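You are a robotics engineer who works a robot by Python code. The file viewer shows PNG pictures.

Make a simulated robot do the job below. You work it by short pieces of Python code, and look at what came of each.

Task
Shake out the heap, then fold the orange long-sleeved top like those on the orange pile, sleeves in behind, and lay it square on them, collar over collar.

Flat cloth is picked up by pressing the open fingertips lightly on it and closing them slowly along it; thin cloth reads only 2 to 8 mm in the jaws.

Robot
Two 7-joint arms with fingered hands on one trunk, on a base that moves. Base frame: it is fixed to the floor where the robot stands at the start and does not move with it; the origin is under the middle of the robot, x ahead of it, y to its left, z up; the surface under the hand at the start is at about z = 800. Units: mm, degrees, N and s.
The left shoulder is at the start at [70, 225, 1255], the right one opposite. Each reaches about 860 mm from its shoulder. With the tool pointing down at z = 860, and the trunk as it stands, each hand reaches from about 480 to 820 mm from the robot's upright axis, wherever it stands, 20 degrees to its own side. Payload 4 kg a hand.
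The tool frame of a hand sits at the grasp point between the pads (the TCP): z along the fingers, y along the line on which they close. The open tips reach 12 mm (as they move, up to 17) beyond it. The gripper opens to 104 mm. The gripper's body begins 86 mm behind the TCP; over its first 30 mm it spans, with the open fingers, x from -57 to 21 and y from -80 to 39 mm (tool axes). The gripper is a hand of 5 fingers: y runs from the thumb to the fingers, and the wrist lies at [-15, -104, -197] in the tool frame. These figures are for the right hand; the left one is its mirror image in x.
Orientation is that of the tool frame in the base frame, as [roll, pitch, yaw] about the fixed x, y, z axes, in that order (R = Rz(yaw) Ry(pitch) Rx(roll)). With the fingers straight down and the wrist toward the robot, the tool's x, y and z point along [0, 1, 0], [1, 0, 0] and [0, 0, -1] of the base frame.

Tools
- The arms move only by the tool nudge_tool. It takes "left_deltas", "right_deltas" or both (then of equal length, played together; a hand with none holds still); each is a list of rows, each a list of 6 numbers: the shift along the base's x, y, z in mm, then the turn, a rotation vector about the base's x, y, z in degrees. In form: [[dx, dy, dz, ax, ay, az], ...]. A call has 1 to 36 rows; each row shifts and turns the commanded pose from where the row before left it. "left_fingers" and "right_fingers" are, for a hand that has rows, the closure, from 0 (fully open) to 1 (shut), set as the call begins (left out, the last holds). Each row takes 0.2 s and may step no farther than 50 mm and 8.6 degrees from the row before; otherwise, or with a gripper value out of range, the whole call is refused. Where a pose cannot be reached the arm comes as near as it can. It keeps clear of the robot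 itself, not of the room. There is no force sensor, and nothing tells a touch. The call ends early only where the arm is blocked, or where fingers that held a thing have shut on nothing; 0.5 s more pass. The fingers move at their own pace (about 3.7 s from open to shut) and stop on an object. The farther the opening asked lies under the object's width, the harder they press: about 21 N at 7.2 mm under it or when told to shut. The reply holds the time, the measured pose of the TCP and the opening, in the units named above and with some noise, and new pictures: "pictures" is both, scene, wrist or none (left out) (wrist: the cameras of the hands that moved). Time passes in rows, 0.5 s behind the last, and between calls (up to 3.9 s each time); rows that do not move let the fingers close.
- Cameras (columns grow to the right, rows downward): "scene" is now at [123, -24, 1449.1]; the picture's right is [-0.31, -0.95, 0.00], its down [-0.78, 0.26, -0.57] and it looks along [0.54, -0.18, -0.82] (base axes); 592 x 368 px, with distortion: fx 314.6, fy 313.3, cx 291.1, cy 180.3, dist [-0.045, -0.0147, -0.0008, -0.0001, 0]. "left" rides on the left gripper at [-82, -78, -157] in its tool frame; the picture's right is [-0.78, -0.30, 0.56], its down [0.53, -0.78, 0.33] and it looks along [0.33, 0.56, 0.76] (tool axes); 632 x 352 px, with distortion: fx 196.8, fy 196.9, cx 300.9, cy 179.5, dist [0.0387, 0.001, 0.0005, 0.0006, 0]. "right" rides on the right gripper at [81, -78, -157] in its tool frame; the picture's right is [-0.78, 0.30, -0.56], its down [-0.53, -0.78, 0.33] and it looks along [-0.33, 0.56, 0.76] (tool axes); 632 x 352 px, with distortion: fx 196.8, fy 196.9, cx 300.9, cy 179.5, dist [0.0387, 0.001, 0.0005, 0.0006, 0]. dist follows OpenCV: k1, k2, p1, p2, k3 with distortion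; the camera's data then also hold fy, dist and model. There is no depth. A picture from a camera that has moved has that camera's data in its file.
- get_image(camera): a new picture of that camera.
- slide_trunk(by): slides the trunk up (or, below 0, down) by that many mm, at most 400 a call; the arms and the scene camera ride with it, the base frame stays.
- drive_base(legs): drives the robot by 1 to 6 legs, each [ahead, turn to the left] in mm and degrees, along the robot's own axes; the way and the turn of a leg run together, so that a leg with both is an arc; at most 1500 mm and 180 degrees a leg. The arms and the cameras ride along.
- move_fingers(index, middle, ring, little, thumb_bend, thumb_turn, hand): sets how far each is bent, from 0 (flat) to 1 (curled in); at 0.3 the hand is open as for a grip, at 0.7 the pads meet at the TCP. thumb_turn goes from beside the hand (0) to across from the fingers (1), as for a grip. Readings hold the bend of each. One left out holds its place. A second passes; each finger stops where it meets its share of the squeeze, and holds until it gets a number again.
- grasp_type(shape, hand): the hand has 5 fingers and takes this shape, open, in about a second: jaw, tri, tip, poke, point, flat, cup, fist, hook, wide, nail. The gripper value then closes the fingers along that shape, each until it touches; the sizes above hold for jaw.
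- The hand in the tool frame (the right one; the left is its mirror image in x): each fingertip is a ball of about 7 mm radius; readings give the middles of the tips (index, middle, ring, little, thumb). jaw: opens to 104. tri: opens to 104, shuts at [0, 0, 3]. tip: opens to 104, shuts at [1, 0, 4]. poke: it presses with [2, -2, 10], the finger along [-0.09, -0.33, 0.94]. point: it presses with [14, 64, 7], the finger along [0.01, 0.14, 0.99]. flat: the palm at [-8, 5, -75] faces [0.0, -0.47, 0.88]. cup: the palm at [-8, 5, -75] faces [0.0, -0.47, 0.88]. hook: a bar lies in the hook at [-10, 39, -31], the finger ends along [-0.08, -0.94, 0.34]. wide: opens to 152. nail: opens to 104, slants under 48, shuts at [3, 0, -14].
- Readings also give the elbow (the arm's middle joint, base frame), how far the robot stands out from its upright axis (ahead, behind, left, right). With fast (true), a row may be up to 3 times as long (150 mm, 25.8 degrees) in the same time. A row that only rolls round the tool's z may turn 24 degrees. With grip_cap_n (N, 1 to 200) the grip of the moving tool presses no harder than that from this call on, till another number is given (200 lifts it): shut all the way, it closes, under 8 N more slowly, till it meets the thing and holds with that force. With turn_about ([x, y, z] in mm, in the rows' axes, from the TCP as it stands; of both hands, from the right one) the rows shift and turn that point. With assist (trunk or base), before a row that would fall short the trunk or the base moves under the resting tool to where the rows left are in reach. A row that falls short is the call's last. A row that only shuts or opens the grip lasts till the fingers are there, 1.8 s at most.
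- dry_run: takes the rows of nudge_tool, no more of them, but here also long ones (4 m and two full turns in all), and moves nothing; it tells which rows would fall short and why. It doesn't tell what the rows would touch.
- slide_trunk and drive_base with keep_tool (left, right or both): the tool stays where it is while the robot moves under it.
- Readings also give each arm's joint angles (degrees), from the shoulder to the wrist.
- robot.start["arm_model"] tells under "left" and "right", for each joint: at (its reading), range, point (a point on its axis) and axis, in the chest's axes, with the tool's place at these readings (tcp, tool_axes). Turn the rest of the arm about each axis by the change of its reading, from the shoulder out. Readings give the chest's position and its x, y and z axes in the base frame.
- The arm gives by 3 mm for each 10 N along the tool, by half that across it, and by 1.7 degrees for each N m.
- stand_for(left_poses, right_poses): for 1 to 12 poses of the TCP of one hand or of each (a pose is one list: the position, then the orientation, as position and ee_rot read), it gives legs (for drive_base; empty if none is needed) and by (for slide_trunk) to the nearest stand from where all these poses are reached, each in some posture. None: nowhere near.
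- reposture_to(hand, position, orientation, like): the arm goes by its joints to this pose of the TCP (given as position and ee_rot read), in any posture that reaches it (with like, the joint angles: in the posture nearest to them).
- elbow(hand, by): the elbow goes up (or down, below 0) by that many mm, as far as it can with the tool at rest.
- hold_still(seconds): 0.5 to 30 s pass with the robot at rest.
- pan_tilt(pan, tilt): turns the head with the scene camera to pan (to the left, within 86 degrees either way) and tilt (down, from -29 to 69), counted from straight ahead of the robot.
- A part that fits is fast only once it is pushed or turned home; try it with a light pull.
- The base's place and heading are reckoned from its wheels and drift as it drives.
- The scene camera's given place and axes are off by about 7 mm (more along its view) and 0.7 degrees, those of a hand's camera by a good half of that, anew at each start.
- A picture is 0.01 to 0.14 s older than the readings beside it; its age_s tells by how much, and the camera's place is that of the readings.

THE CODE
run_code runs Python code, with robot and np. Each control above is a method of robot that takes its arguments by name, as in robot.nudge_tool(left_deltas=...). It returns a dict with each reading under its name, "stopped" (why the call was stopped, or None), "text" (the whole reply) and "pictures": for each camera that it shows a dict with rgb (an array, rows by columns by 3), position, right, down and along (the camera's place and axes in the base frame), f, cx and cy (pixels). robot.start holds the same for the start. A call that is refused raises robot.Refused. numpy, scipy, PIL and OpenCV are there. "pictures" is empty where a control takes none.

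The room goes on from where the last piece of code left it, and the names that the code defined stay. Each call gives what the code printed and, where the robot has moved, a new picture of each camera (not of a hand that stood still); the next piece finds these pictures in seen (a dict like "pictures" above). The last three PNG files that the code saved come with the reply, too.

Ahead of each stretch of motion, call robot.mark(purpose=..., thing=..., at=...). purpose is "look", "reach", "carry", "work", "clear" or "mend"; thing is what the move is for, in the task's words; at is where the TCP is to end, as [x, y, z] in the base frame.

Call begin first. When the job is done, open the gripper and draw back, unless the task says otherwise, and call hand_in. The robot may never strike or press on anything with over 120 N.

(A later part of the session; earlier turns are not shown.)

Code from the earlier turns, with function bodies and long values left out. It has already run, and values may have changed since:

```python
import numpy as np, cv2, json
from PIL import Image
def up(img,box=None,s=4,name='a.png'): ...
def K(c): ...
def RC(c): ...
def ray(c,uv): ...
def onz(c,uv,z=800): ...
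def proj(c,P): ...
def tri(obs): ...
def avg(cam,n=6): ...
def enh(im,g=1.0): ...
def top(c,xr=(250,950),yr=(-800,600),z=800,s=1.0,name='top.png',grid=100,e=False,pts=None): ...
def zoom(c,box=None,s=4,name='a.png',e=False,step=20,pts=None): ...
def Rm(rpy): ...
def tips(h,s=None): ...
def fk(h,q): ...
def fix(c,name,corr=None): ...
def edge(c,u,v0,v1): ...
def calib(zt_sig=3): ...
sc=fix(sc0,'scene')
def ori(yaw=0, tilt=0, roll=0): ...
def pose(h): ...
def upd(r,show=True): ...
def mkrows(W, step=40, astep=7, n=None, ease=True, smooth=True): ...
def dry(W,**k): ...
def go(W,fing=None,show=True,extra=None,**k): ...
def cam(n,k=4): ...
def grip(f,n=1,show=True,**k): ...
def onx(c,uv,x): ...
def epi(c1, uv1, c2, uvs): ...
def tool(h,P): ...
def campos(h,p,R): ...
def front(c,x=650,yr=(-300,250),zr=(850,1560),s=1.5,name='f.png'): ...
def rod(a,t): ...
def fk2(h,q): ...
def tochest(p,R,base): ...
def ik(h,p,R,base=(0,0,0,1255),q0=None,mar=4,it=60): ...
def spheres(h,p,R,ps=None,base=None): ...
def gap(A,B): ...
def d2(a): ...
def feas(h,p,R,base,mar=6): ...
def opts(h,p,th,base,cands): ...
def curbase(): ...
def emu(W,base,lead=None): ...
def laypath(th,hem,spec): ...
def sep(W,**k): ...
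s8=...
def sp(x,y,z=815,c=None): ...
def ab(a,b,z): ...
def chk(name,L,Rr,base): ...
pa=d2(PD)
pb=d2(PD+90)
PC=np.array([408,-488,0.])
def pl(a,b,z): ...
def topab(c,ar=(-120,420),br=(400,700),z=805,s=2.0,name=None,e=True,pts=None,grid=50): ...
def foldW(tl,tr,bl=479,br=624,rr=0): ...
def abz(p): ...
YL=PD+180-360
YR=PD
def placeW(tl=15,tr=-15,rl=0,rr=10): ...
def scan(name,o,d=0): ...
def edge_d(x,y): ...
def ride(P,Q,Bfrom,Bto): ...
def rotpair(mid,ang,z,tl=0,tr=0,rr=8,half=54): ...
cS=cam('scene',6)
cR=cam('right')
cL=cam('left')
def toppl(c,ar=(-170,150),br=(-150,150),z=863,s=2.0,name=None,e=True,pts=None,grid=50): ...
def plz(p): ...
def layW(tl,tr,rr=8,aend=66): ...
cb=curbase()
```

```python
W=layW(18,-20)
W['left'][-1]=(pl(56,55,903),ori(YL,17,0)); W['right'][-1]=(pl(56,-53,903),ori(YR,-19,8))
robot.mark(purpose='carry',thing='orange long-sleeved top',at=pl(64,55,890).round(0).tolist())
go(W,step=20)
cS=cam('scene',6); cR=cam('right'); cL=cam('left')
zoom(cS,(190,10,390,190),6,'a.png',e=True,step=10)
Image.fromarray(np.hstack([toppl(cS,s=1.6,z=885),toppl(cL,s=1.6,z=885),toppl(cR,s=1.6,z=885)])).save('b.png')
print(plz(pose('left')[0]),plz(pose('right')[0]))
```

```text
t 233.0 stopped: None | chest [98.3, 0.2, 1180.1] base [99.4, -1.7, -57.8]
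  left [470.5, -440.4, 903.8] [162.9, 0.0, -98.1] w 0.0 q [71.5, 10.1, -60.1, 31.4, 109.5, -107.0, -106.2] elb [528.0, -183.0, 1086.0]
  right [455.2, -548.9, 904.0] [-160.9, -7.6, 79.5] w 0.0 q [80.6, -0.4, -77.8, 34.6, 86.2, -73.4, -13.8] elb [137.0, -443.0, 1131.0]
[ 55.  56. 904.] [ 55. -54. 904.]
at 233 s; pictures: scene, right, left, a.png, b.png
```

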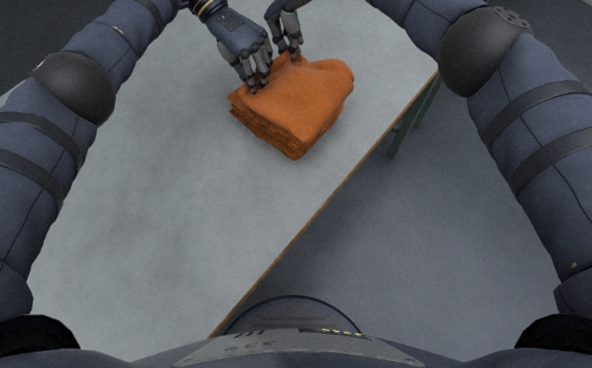

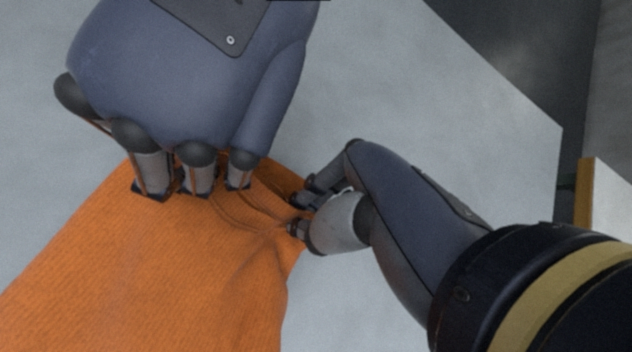

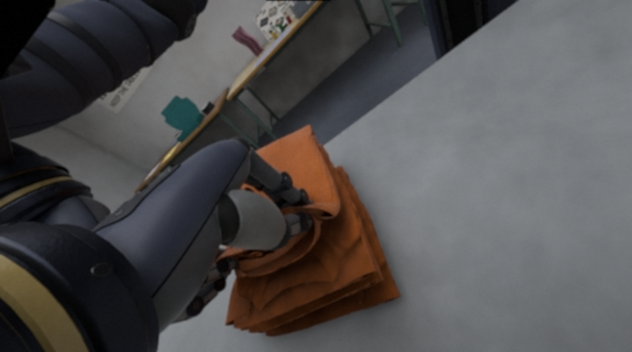

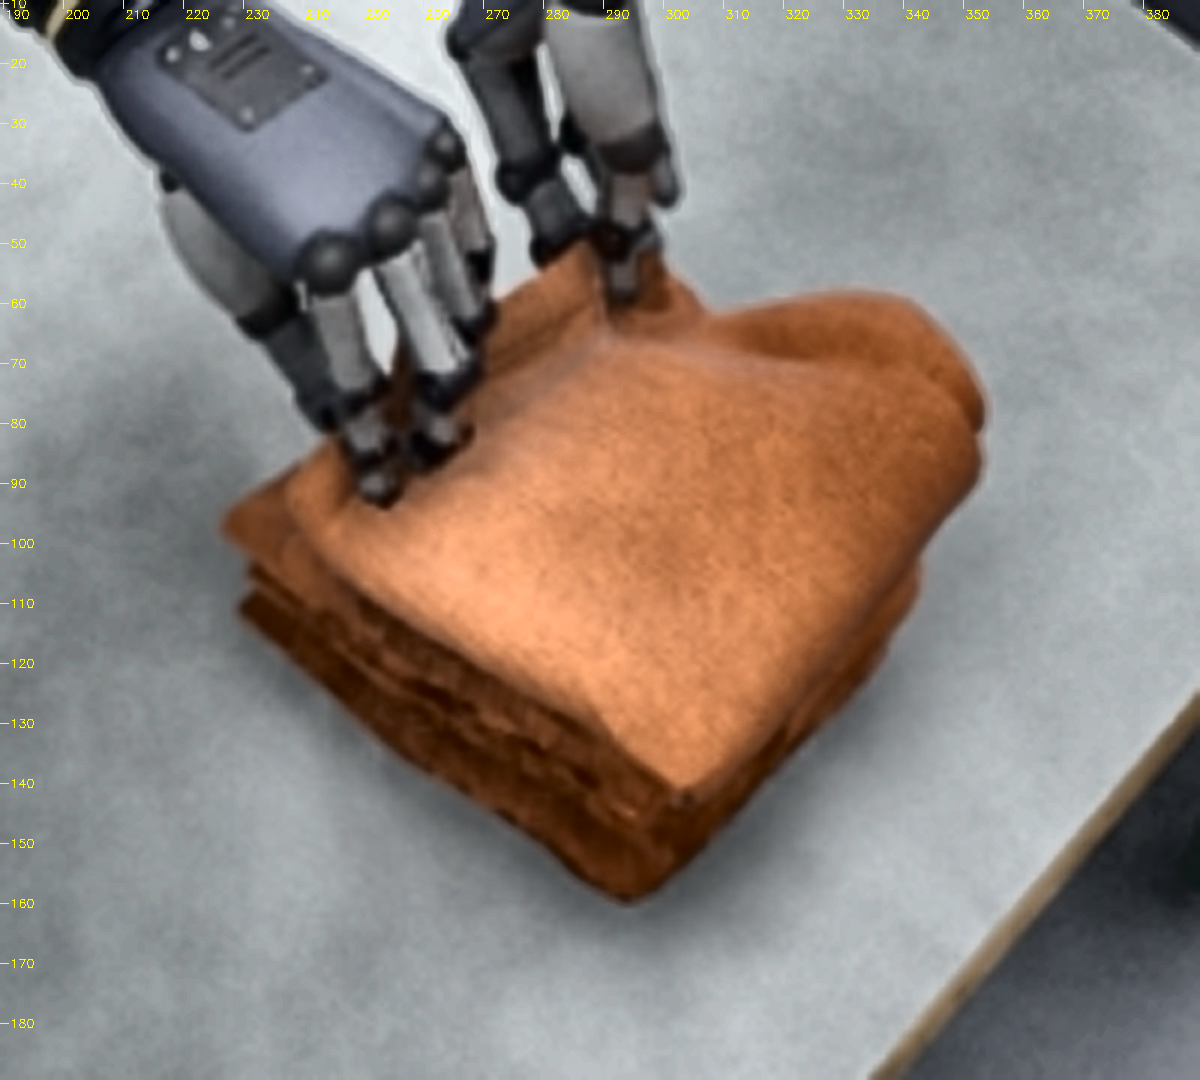

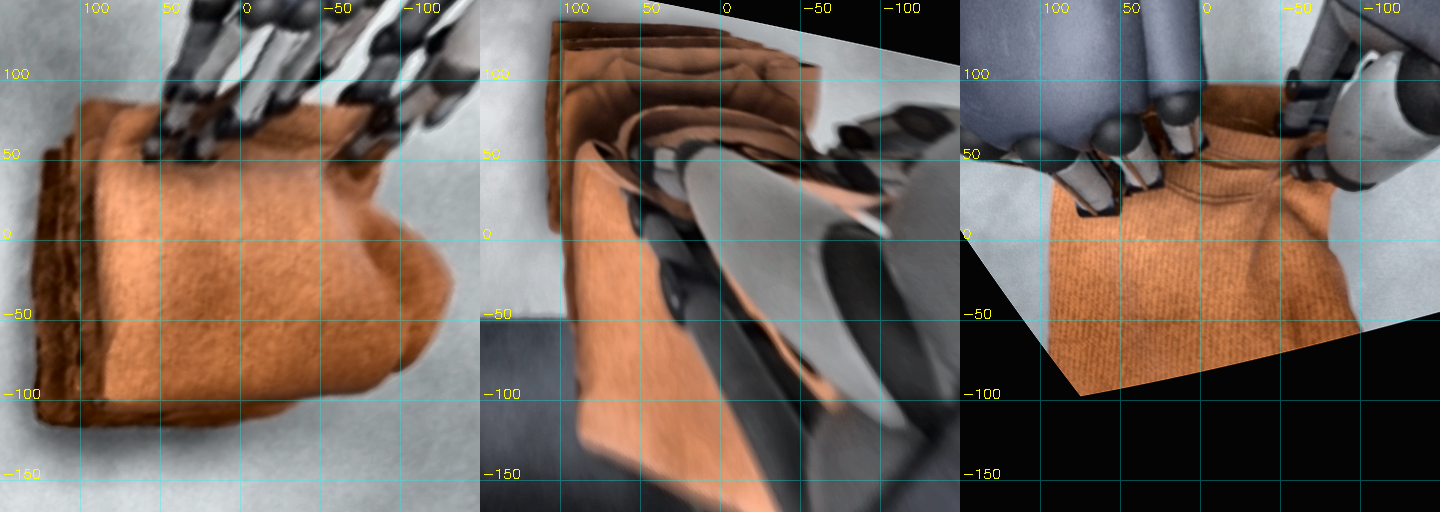

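```python
zoom(cL,(200,110,420,345),4.5,'a.png',e=True,step=10); zoom(cR,(120,130,340,352),4.5,'b.png',e=True,step=10)
for nm,obs in (('near-left fold corner',[(cS,(303,141.5)),(cL,(309.5,125.5))]),('left shoulder',[(cS,(237.5,90)),(cL,(332,219))]),('pile far-left',[(cS,(226.5,97.5)),(cL,(384,280))]),('pile far-right',[(cL,(225,323))]*1+[(cR,(297,178))])):
    p,e=tri(obs); print(nm,plz(p),e)
for z in (885,895,905): print(z,'collar bottom R',plz(np.ravel(onz(cR,(226,220),z))),'bulge',plz(np.ravel(onz(cS,(340,59),z))))
```

```text
near-left fold corner [-102.   90.  893.] [0.2, 0.2]
left shoulder [ 72.  81. 896.] [1.5, 1.5]
pile far-left [113.  87. 850.] [4.0, 4.0]
pile far-right [102. -50. 887.] [10.3, 10.3]
885 collar bottom R [ 24.  -1. 885.] bulge [ -24. -133.  885.]
895 collar bottom R [ 25.  -1. 895.] bulge [ -30. -123.  895.]
905 collar bottom R [ 25.  -1. 905.] bulge [ -35. -113.  905.]
at 233 s; pictures: a.png, b.png
```

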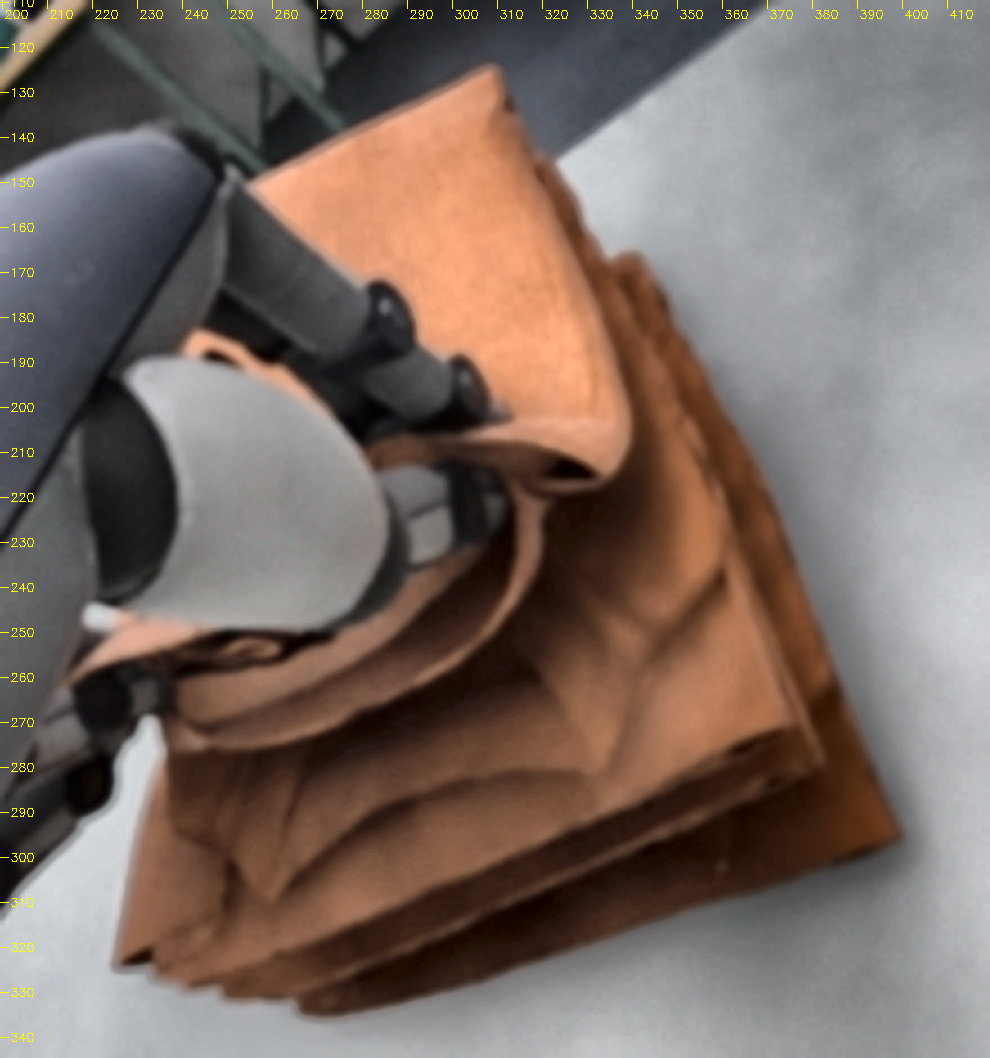

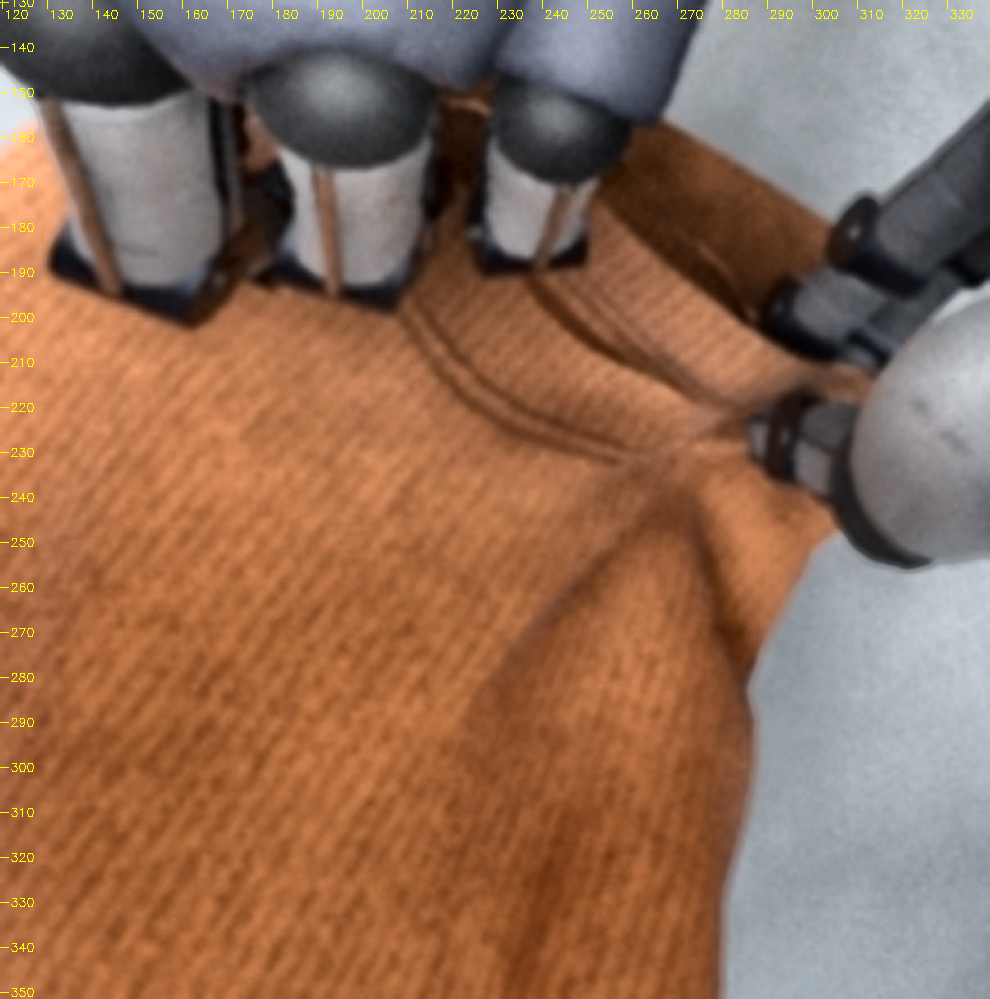

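```python
for tl,tr in ((17,-19),(14,-19),(11,-16)):
    W={'left':[(pl(64,56,893),ori(YL,tl,0)),(pl(76,56,895),ori(YL,tl-2,0)),(pl(80,58,945),ori(YL,tl-10,0))],
       'right':[(pl(65,-53,893),ori(YR,tr,8)),(pl(77,-53,895),ori(YR,tr+2,8)),(pl(80,-56,945),ori(YR,tr+8,8))]}
    print(tl,tr,emu(W,curbase())[:300])
```

```text
17 -19 every row is in reach
14 -19 every row is in reach
11 -16 every row is in reach
at 233 s; pictures: scene
```

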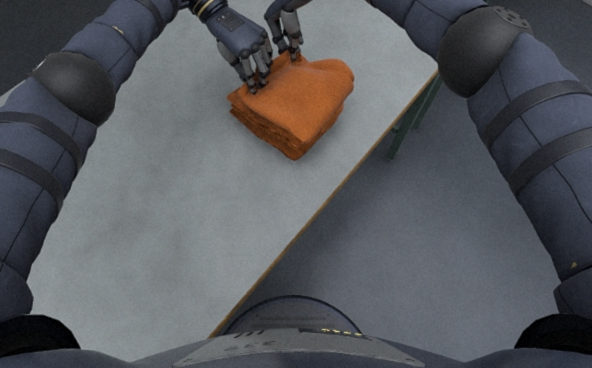

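```python
W={'left':[(pl(64,57,892),ori(YL,16,0))],'right':[(pl(65,-52,892),ori(YR,-19,8))]}
go(W,step=6)
cS=cam('scene',6); cR=cam('right'); cL=cam('left')
zoom(cS,(190,10,390,190),6,'a.png',e=True,step=10)
zoom(cL,(200,110,420,345),4.5,'b.png',e=True,step=10)
Image.fromarray(np.hstack([toppl(cS,s=2,z=890),toppl(cR,s=2,z=890)])).save('c.png')
print(plz(pose('left')[0]),plz(pose('right')[0]))
```

```text
t 234.5 stopped: None | chest [97.1, 1.0, 1180.2] base [99.4, -1.7, -57.8]
  left [477.9, -441.1, 894.6] [163.7, -0.1, -98.2] w 0.0 q [72.2, 8.5, -60.7, 26.4, 108.0, -107.4, -109.9] elb [521.0, -190.0, 1089.0]
  right [463.7, -547.7, 893.5] [-160.9, -7.5, 79.5] w 0.0 q [80.2, -4.4, -77.4, 27.4, 86.2, -72.4, -17.3] elb [155.0, -429.0, 1129.0]
[ 63.  56. 895.] [ 63. -51. 894.]
at 235 s; pictures: scene, right, left, a.png, b.png, c.png
```

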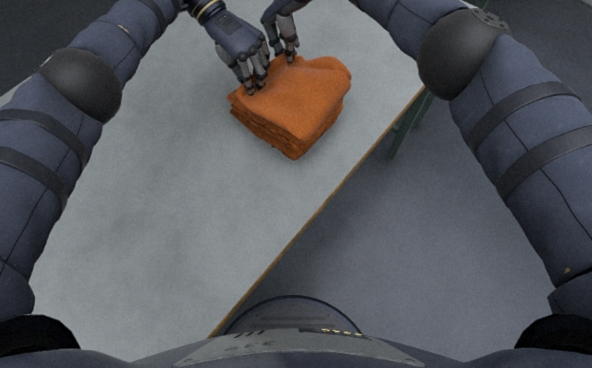

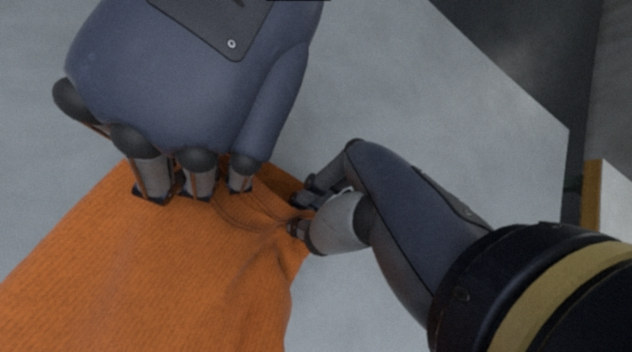

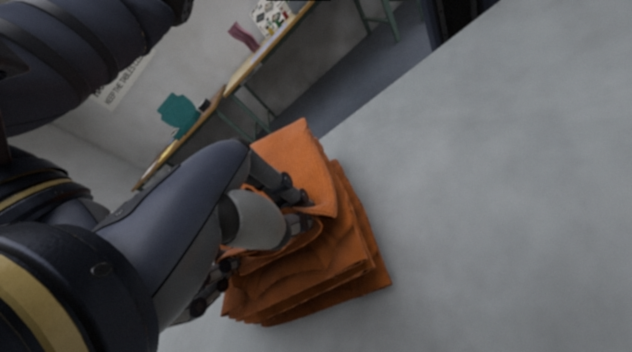

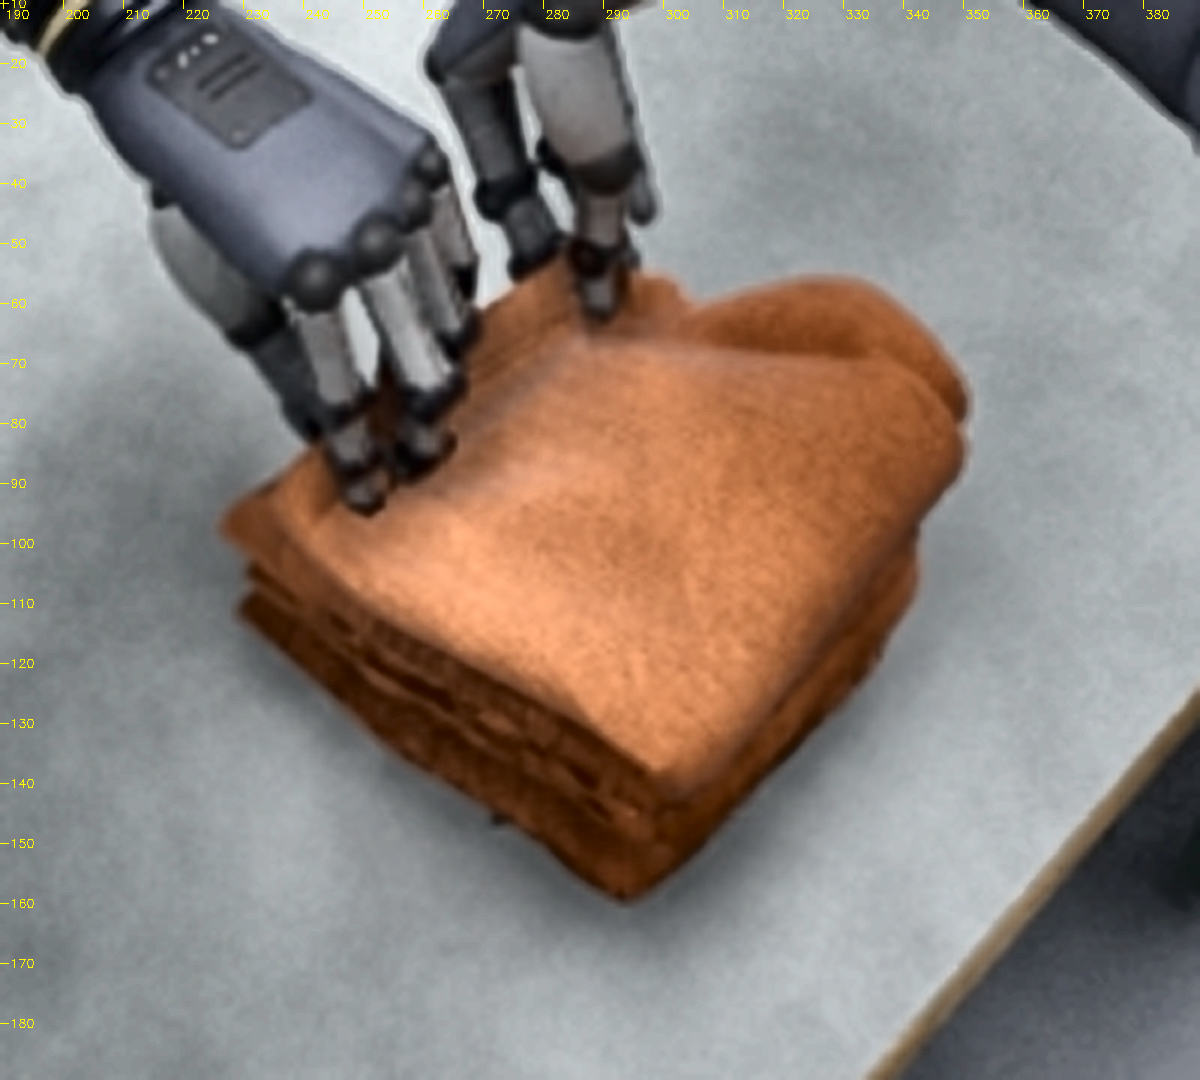

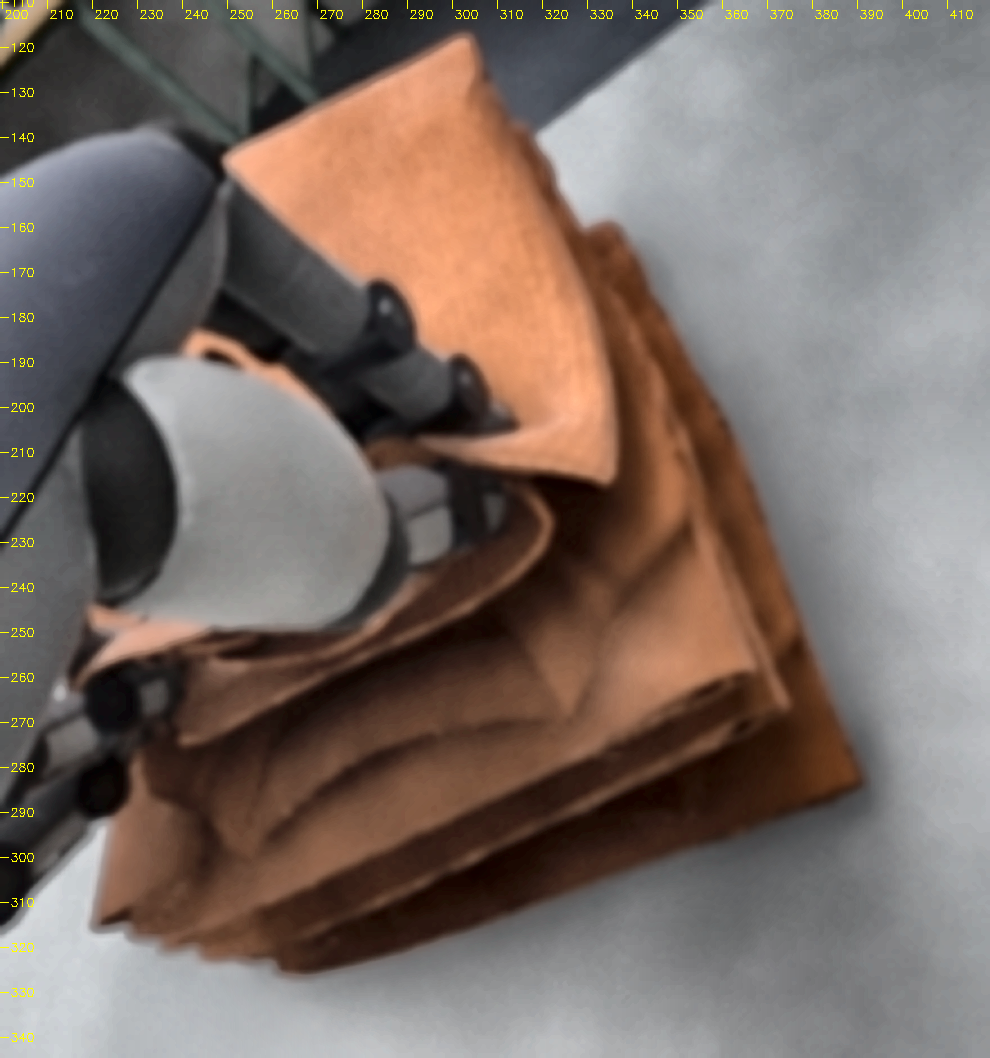

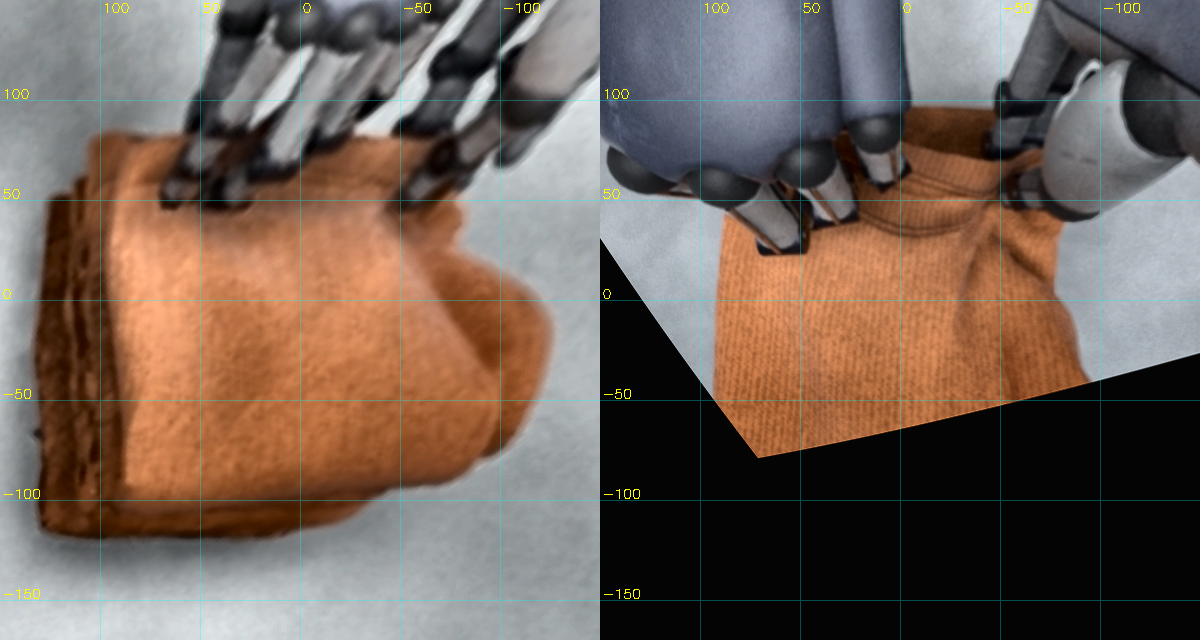

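```python
robot.mark(purpose='clear',thing='orange long-sleeved top',at=pl(80,70,975).round(0).tolist())
W={'left':[(pl(75,57,897),ori(YL,14,0))],'right':[(pl(76,-52,897),ori(YR,-17,8))]}
rows=mkrows(W,n=6,ease=False)
r=upd(robot.nudge_tool(left_deltas=[[0]*6]+rows['left'].tolist(),right_deltas=[[0]*6]+rows['right'].tolist(),left_fingers=0.62,right_fingers=0.62))
cS=cam('scene',6); cR=cam('right'); cL=cam('left')
zoom(cS,(190,10,390,190),6,'a.png',e=True,step=10)
zoom(cL,(200,110,420,345),4.5,'b.png',e=True,step=10); zoom(cR,(120,130,340,352),4.5,'c.png',e=True,step=10)
for h in ('left','right'): print(h,[plz(t).tolist() for t in tips(h)])
```

```text
t 237.5 stopped: None | chest [98.2, 0.5, 1180.1] base [99.4, -1.7, -57.8]
  left [492.0, -441.2, 894.2] [166.4, -0.1, -97.9] w 24.5 q [72.9, 9.4, -61.2, 27.1, 106.3, -106.8, -110.0] elb [526.0, -188.0, 1093.0]
  right [477.3, -550.5, 895.6] [-162.6, -7.4, 79.4] w 25.6 q [80.9, -7.5, -76.2, 21.5, 86.4, -70.9, -20.1] elb [169.0, -417.0, 1133.0]
left [[56.0, 64.0, 895.0], [55.0, 47.0, 895.0], [62.0, 31.0, 897.0], [62.0, 16.0, 910.0], [92.0, 58.0, 887.0]]
right [[97.0, -45.0, 887.0], [98.0, -62.0, 885.0], [91.0, -80.0, 887.0], [98.0, -96.0, 896.0], [61.0, -52.0, 897.0]]
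at 238 s; pictures: scene, right, left, a.png, b.png, c.png
```

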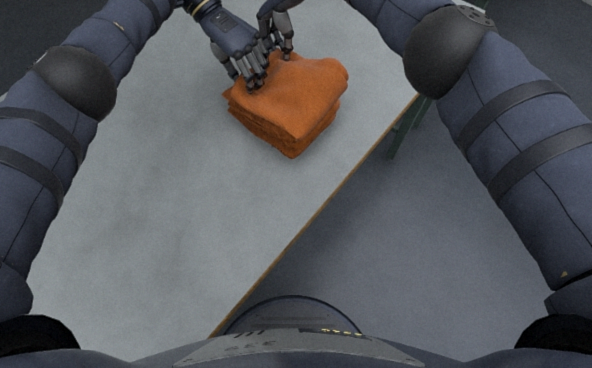

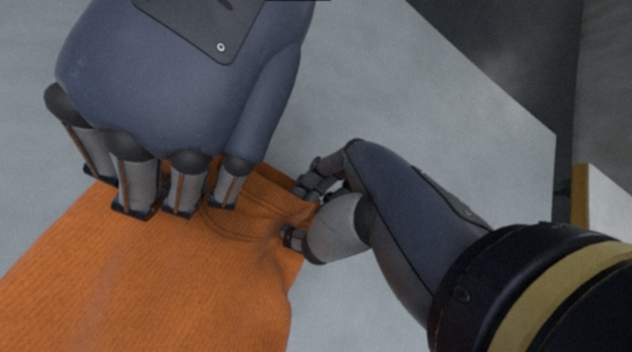

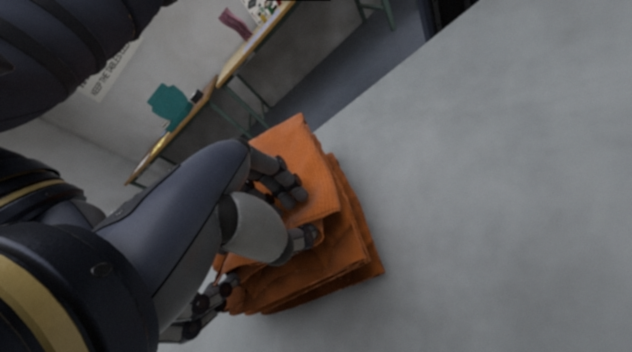

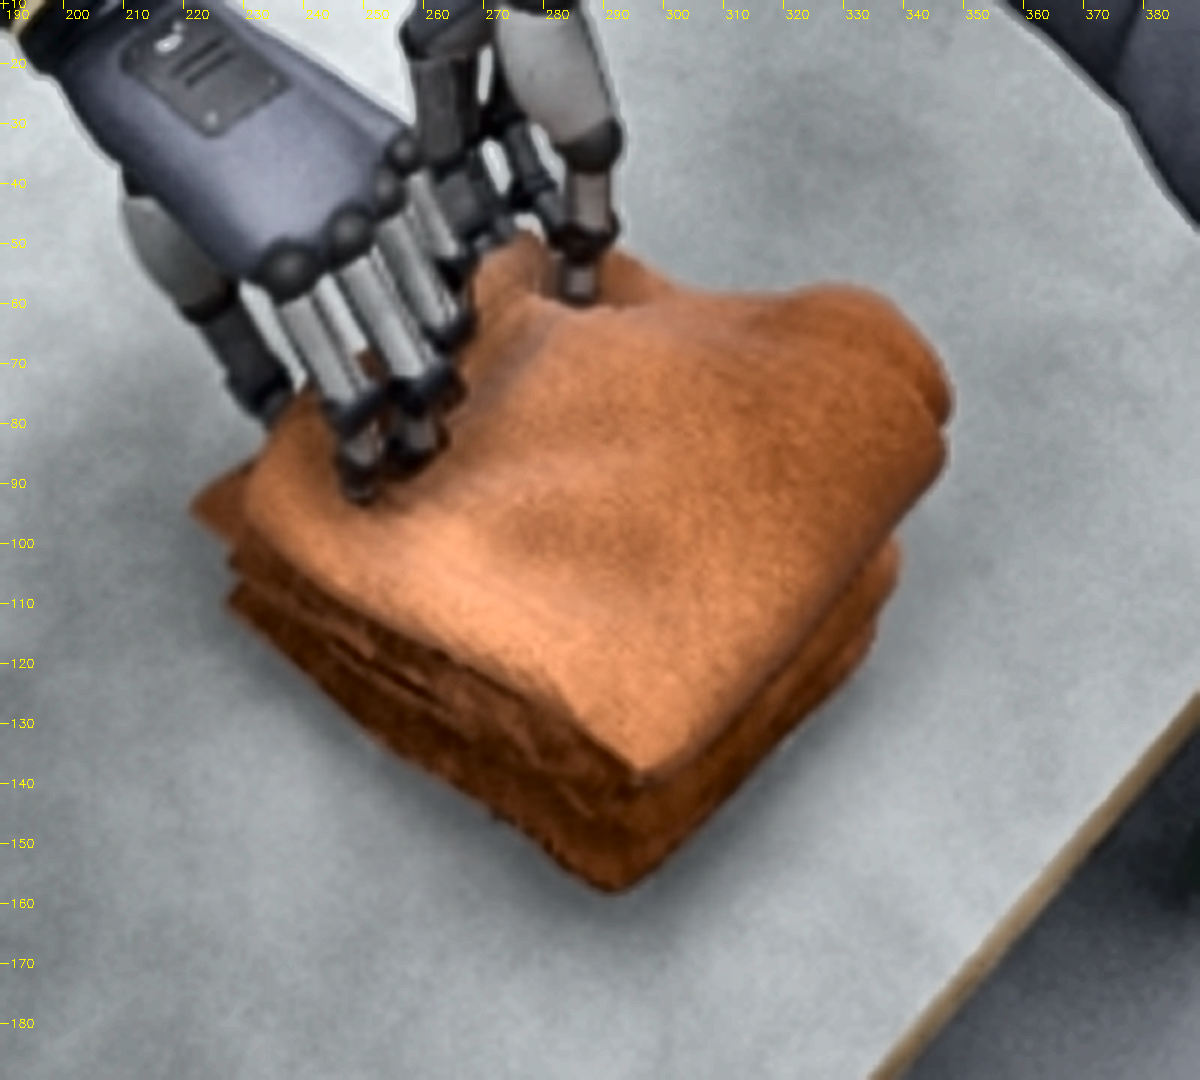

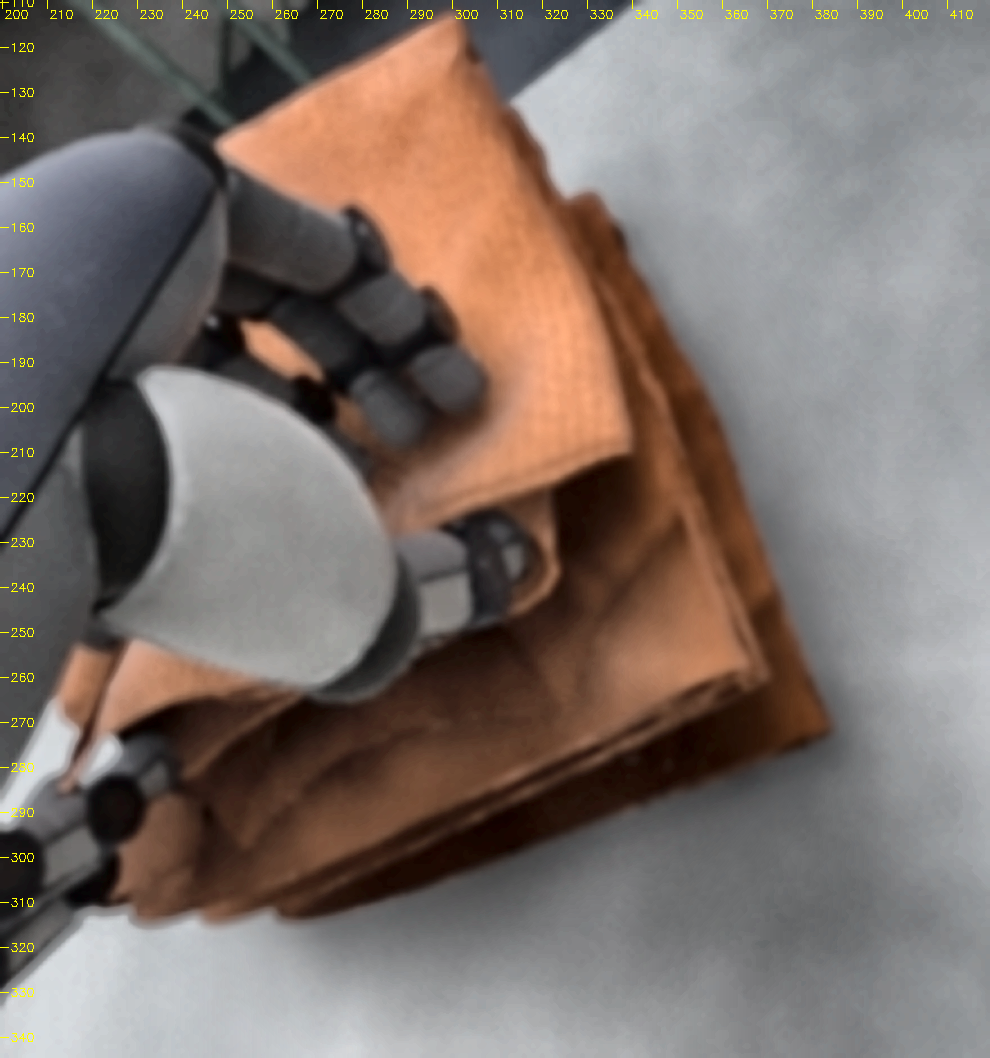

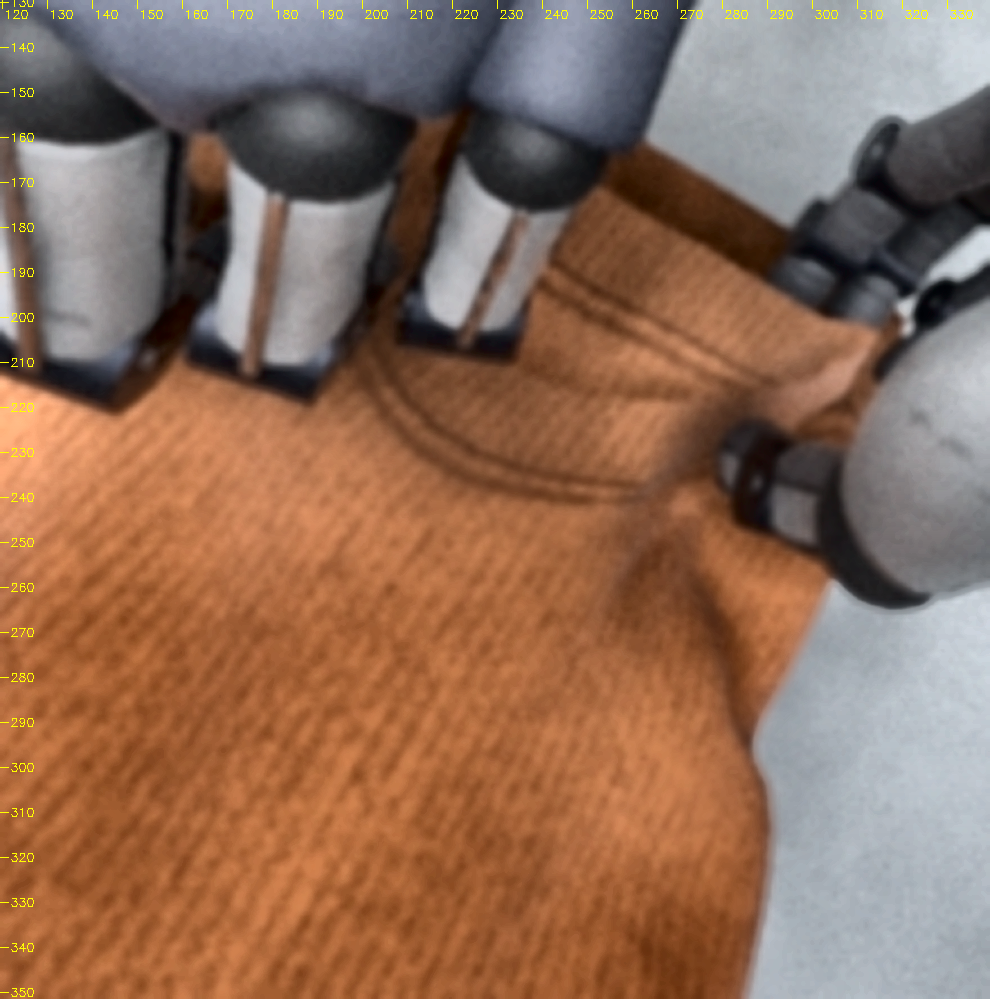

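```python
W={'left':[(pl(79,58,925),ori(YL,10,0)),(pl(70,110,985),ori(YL+12,0,0))],'right':[(pl(79,-53,925),ori(YR,-13,8)),(pl(55,-95,990),ori(YR,-5,8))]}
r=dry(W,step=22)
if 'every row' in r['text']:
    go(W,{'left':0.5,'right':0.5},step=22)
    cS=cam('scene',6); cR=cam('right'); cL=cam('left')
    zoom(cS,(190,10,390,190),6,'a.png',e=True,step=10)
    Image.fromarray(np.hstack([toppl(cS,s=1.6,z=890),toppl(cL,s=1.6,z=890),toppl(cR,s=1.6,z=890)])).save('b.png')
```

```text
7 rows: every row is in reach
left fingertips at the last pose, as now bent (base frame): [[472.0, -385.0, 982.0], [472.0, -402.0, 981.0], [479.0, -417.0, 985.0], [479.0, -432.0, 997.0], [509.0, -388.0, 982.0]]
right fingertips at the last pose, as now bent (base frame): [[471.0, -586.0, 985.0], [470.0, -603.0, 983.0], [462.0, -618.0, 984.0], [462.0, -636.0, 994.0], [433.0, -587.0, 988.0]]
t 239.5 stopped: None | chest [98.7, 0.1, 1182.5] base [99.4, -1.7, -57.8]
  left [492.9, -388.6, 984.0] [179.9, 0.0, -86.0] w 49.9 q [73.4, 31.2, -61.3, 75.1, 107.3, -96.2, -73.4] elb [608.0, -94.0, 1108.0]
  right [449.9, -590.0, 989.7] [-174.9, -8.3, 81.2] w 51.1 q [84.0, 10.5, -72.1, 46.4, 89.9, -69.1, -14.7] elb [84.0, -478.0, 1154.0]
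at 240 s; pictures: scene, right, left, a.png, b.png
```

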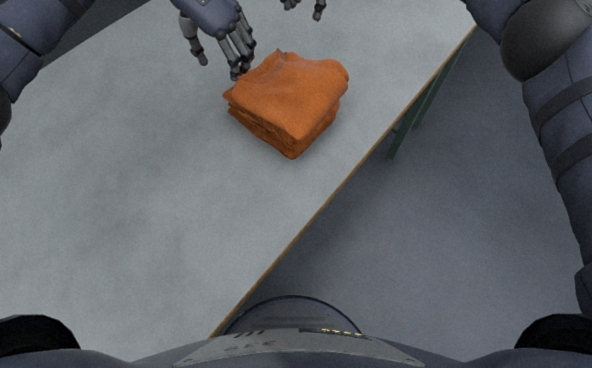

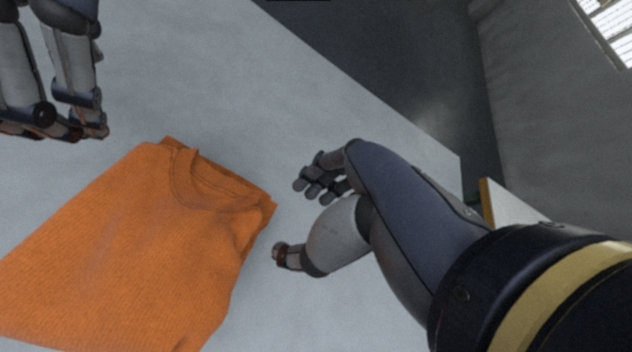

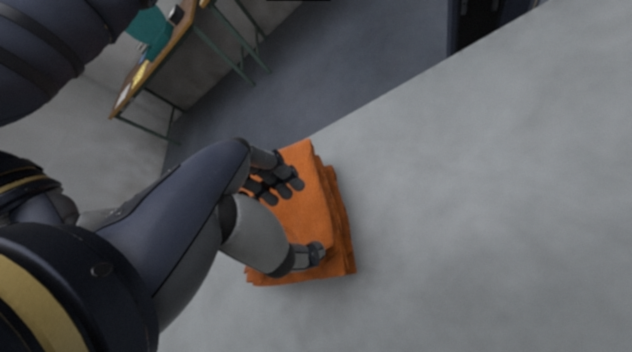

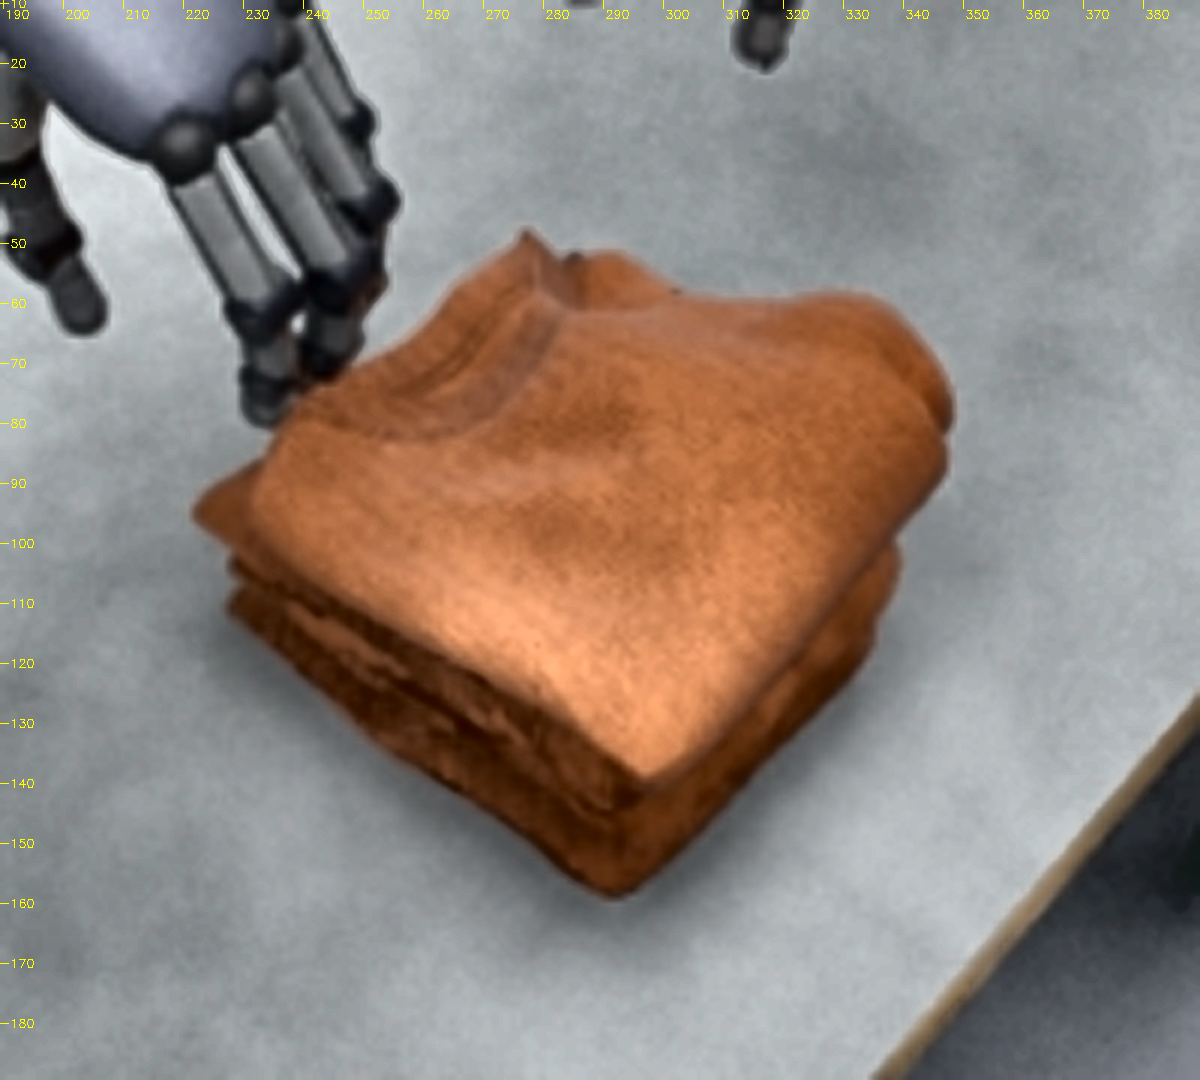

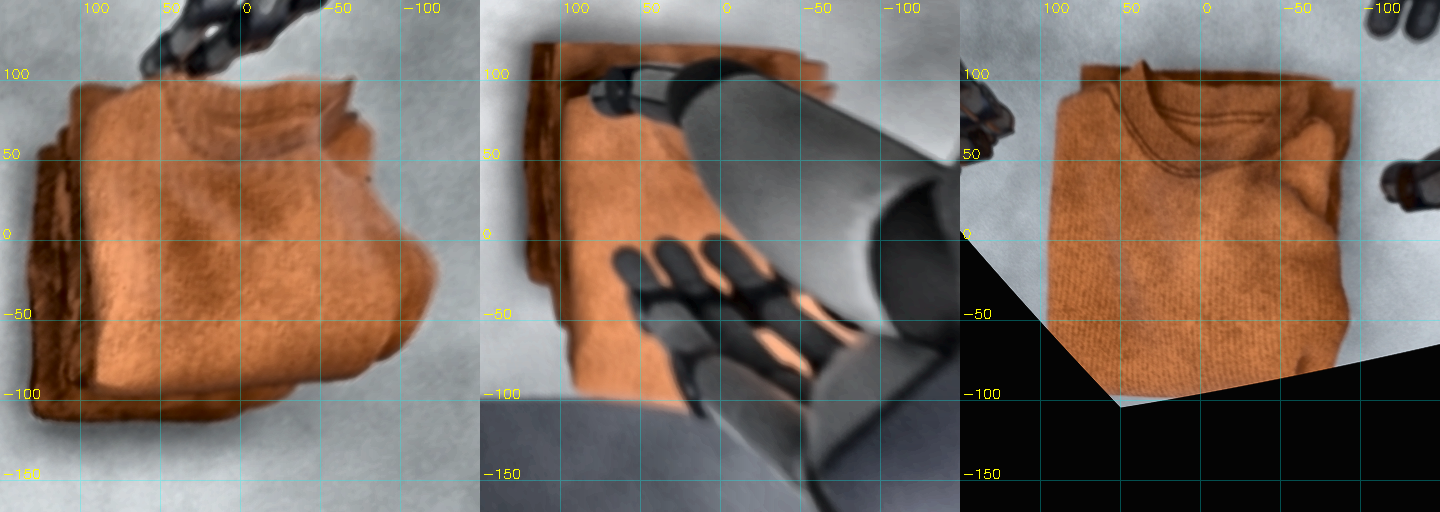

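```python
cS=cam('scene',10); cR=cam('right',8); cL=cam('left',8)
zoom(cR,(0,120,300,352),4,'a.png',e=True,step=10); zoom(cL,(230,125,380,300),6,'b.png',e=True,step=10)
for z in (890,900,910,920,930): print(z,[plz(np.ravel(onz(cS,uv,z))).tolist() for uv in ((312,58.5),(330,58),(340,63),(348,77),(346,88),(297,139))])
for z in (890,905,920): print('R',z,[plz(np.ravel(onz(cR,uv,z))).tolist() for uv in ((242,265),(231,295),(226,320),(205,345))])
```

```text
890 [[21.0, -93.0, 890.0], [-7.0, -119.0, 890.0], [-32.0, -120.0, 890.0], [-69.0, -97.0, 890.0], [-84.0, -70.0, 890.0], [-88.0, 90.0, 890.0]]
900 [[15.0, -83.0, 900.0], [-13.0, -109.0, 900.0], [-38.0, -110.0, 900.0], [-74.0, -88.0, 900.0], [-88.0, -61.0, 900.0], [-92.0, 95.0, 900.0]]
910 [[8.0, -74.0, 910.0], [-19.0, -99.0, 910.0], [-44.0, -100.0, 910.0], [-79.0, -79.0, 910.0], [-93.0, -52.0, 910.0], [-97.0, 101.0, 910.0]]
920 [[1.0, -65.0, 920.0], [-25.0, -89.0, 920.0], [-49.0, -90.0, 920.0], [-84.0, -69.0, 920.0], [-97.0, -43.0, 920.0], [-101.0, 106.0, 920.0]]
930 [[-5.0, -55.0, 930.0], [-31.0, -79.0, 930.0], [-55.0, -81.0, 930.0], [-88.0, -60.0, 930.0], [-102.0, -34.0, 930.0], [-106.0, 112.0, 930.0]]
R 890 [[4.0, -86.0, 890.0], [-28.0, -89.0, 890.0], [-50.0, -96.0, 890.0], [-74.0, -87.0, 890.0]]
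R 905 [[3.0, -84.0, 905.0], [-27.0, -87.0, 905.0], [-48.0, -93.0, 905.0], [-70.0, -84.0, 905.0]]
R 920 [[3.0, -81.0, 920.0], [-26.0, -84.0, 920.0], [-45.0, -90.0, 920.0], [-66.0, -82.0, 920.0]]
at 240 s; pictures: a.png, b.png
```

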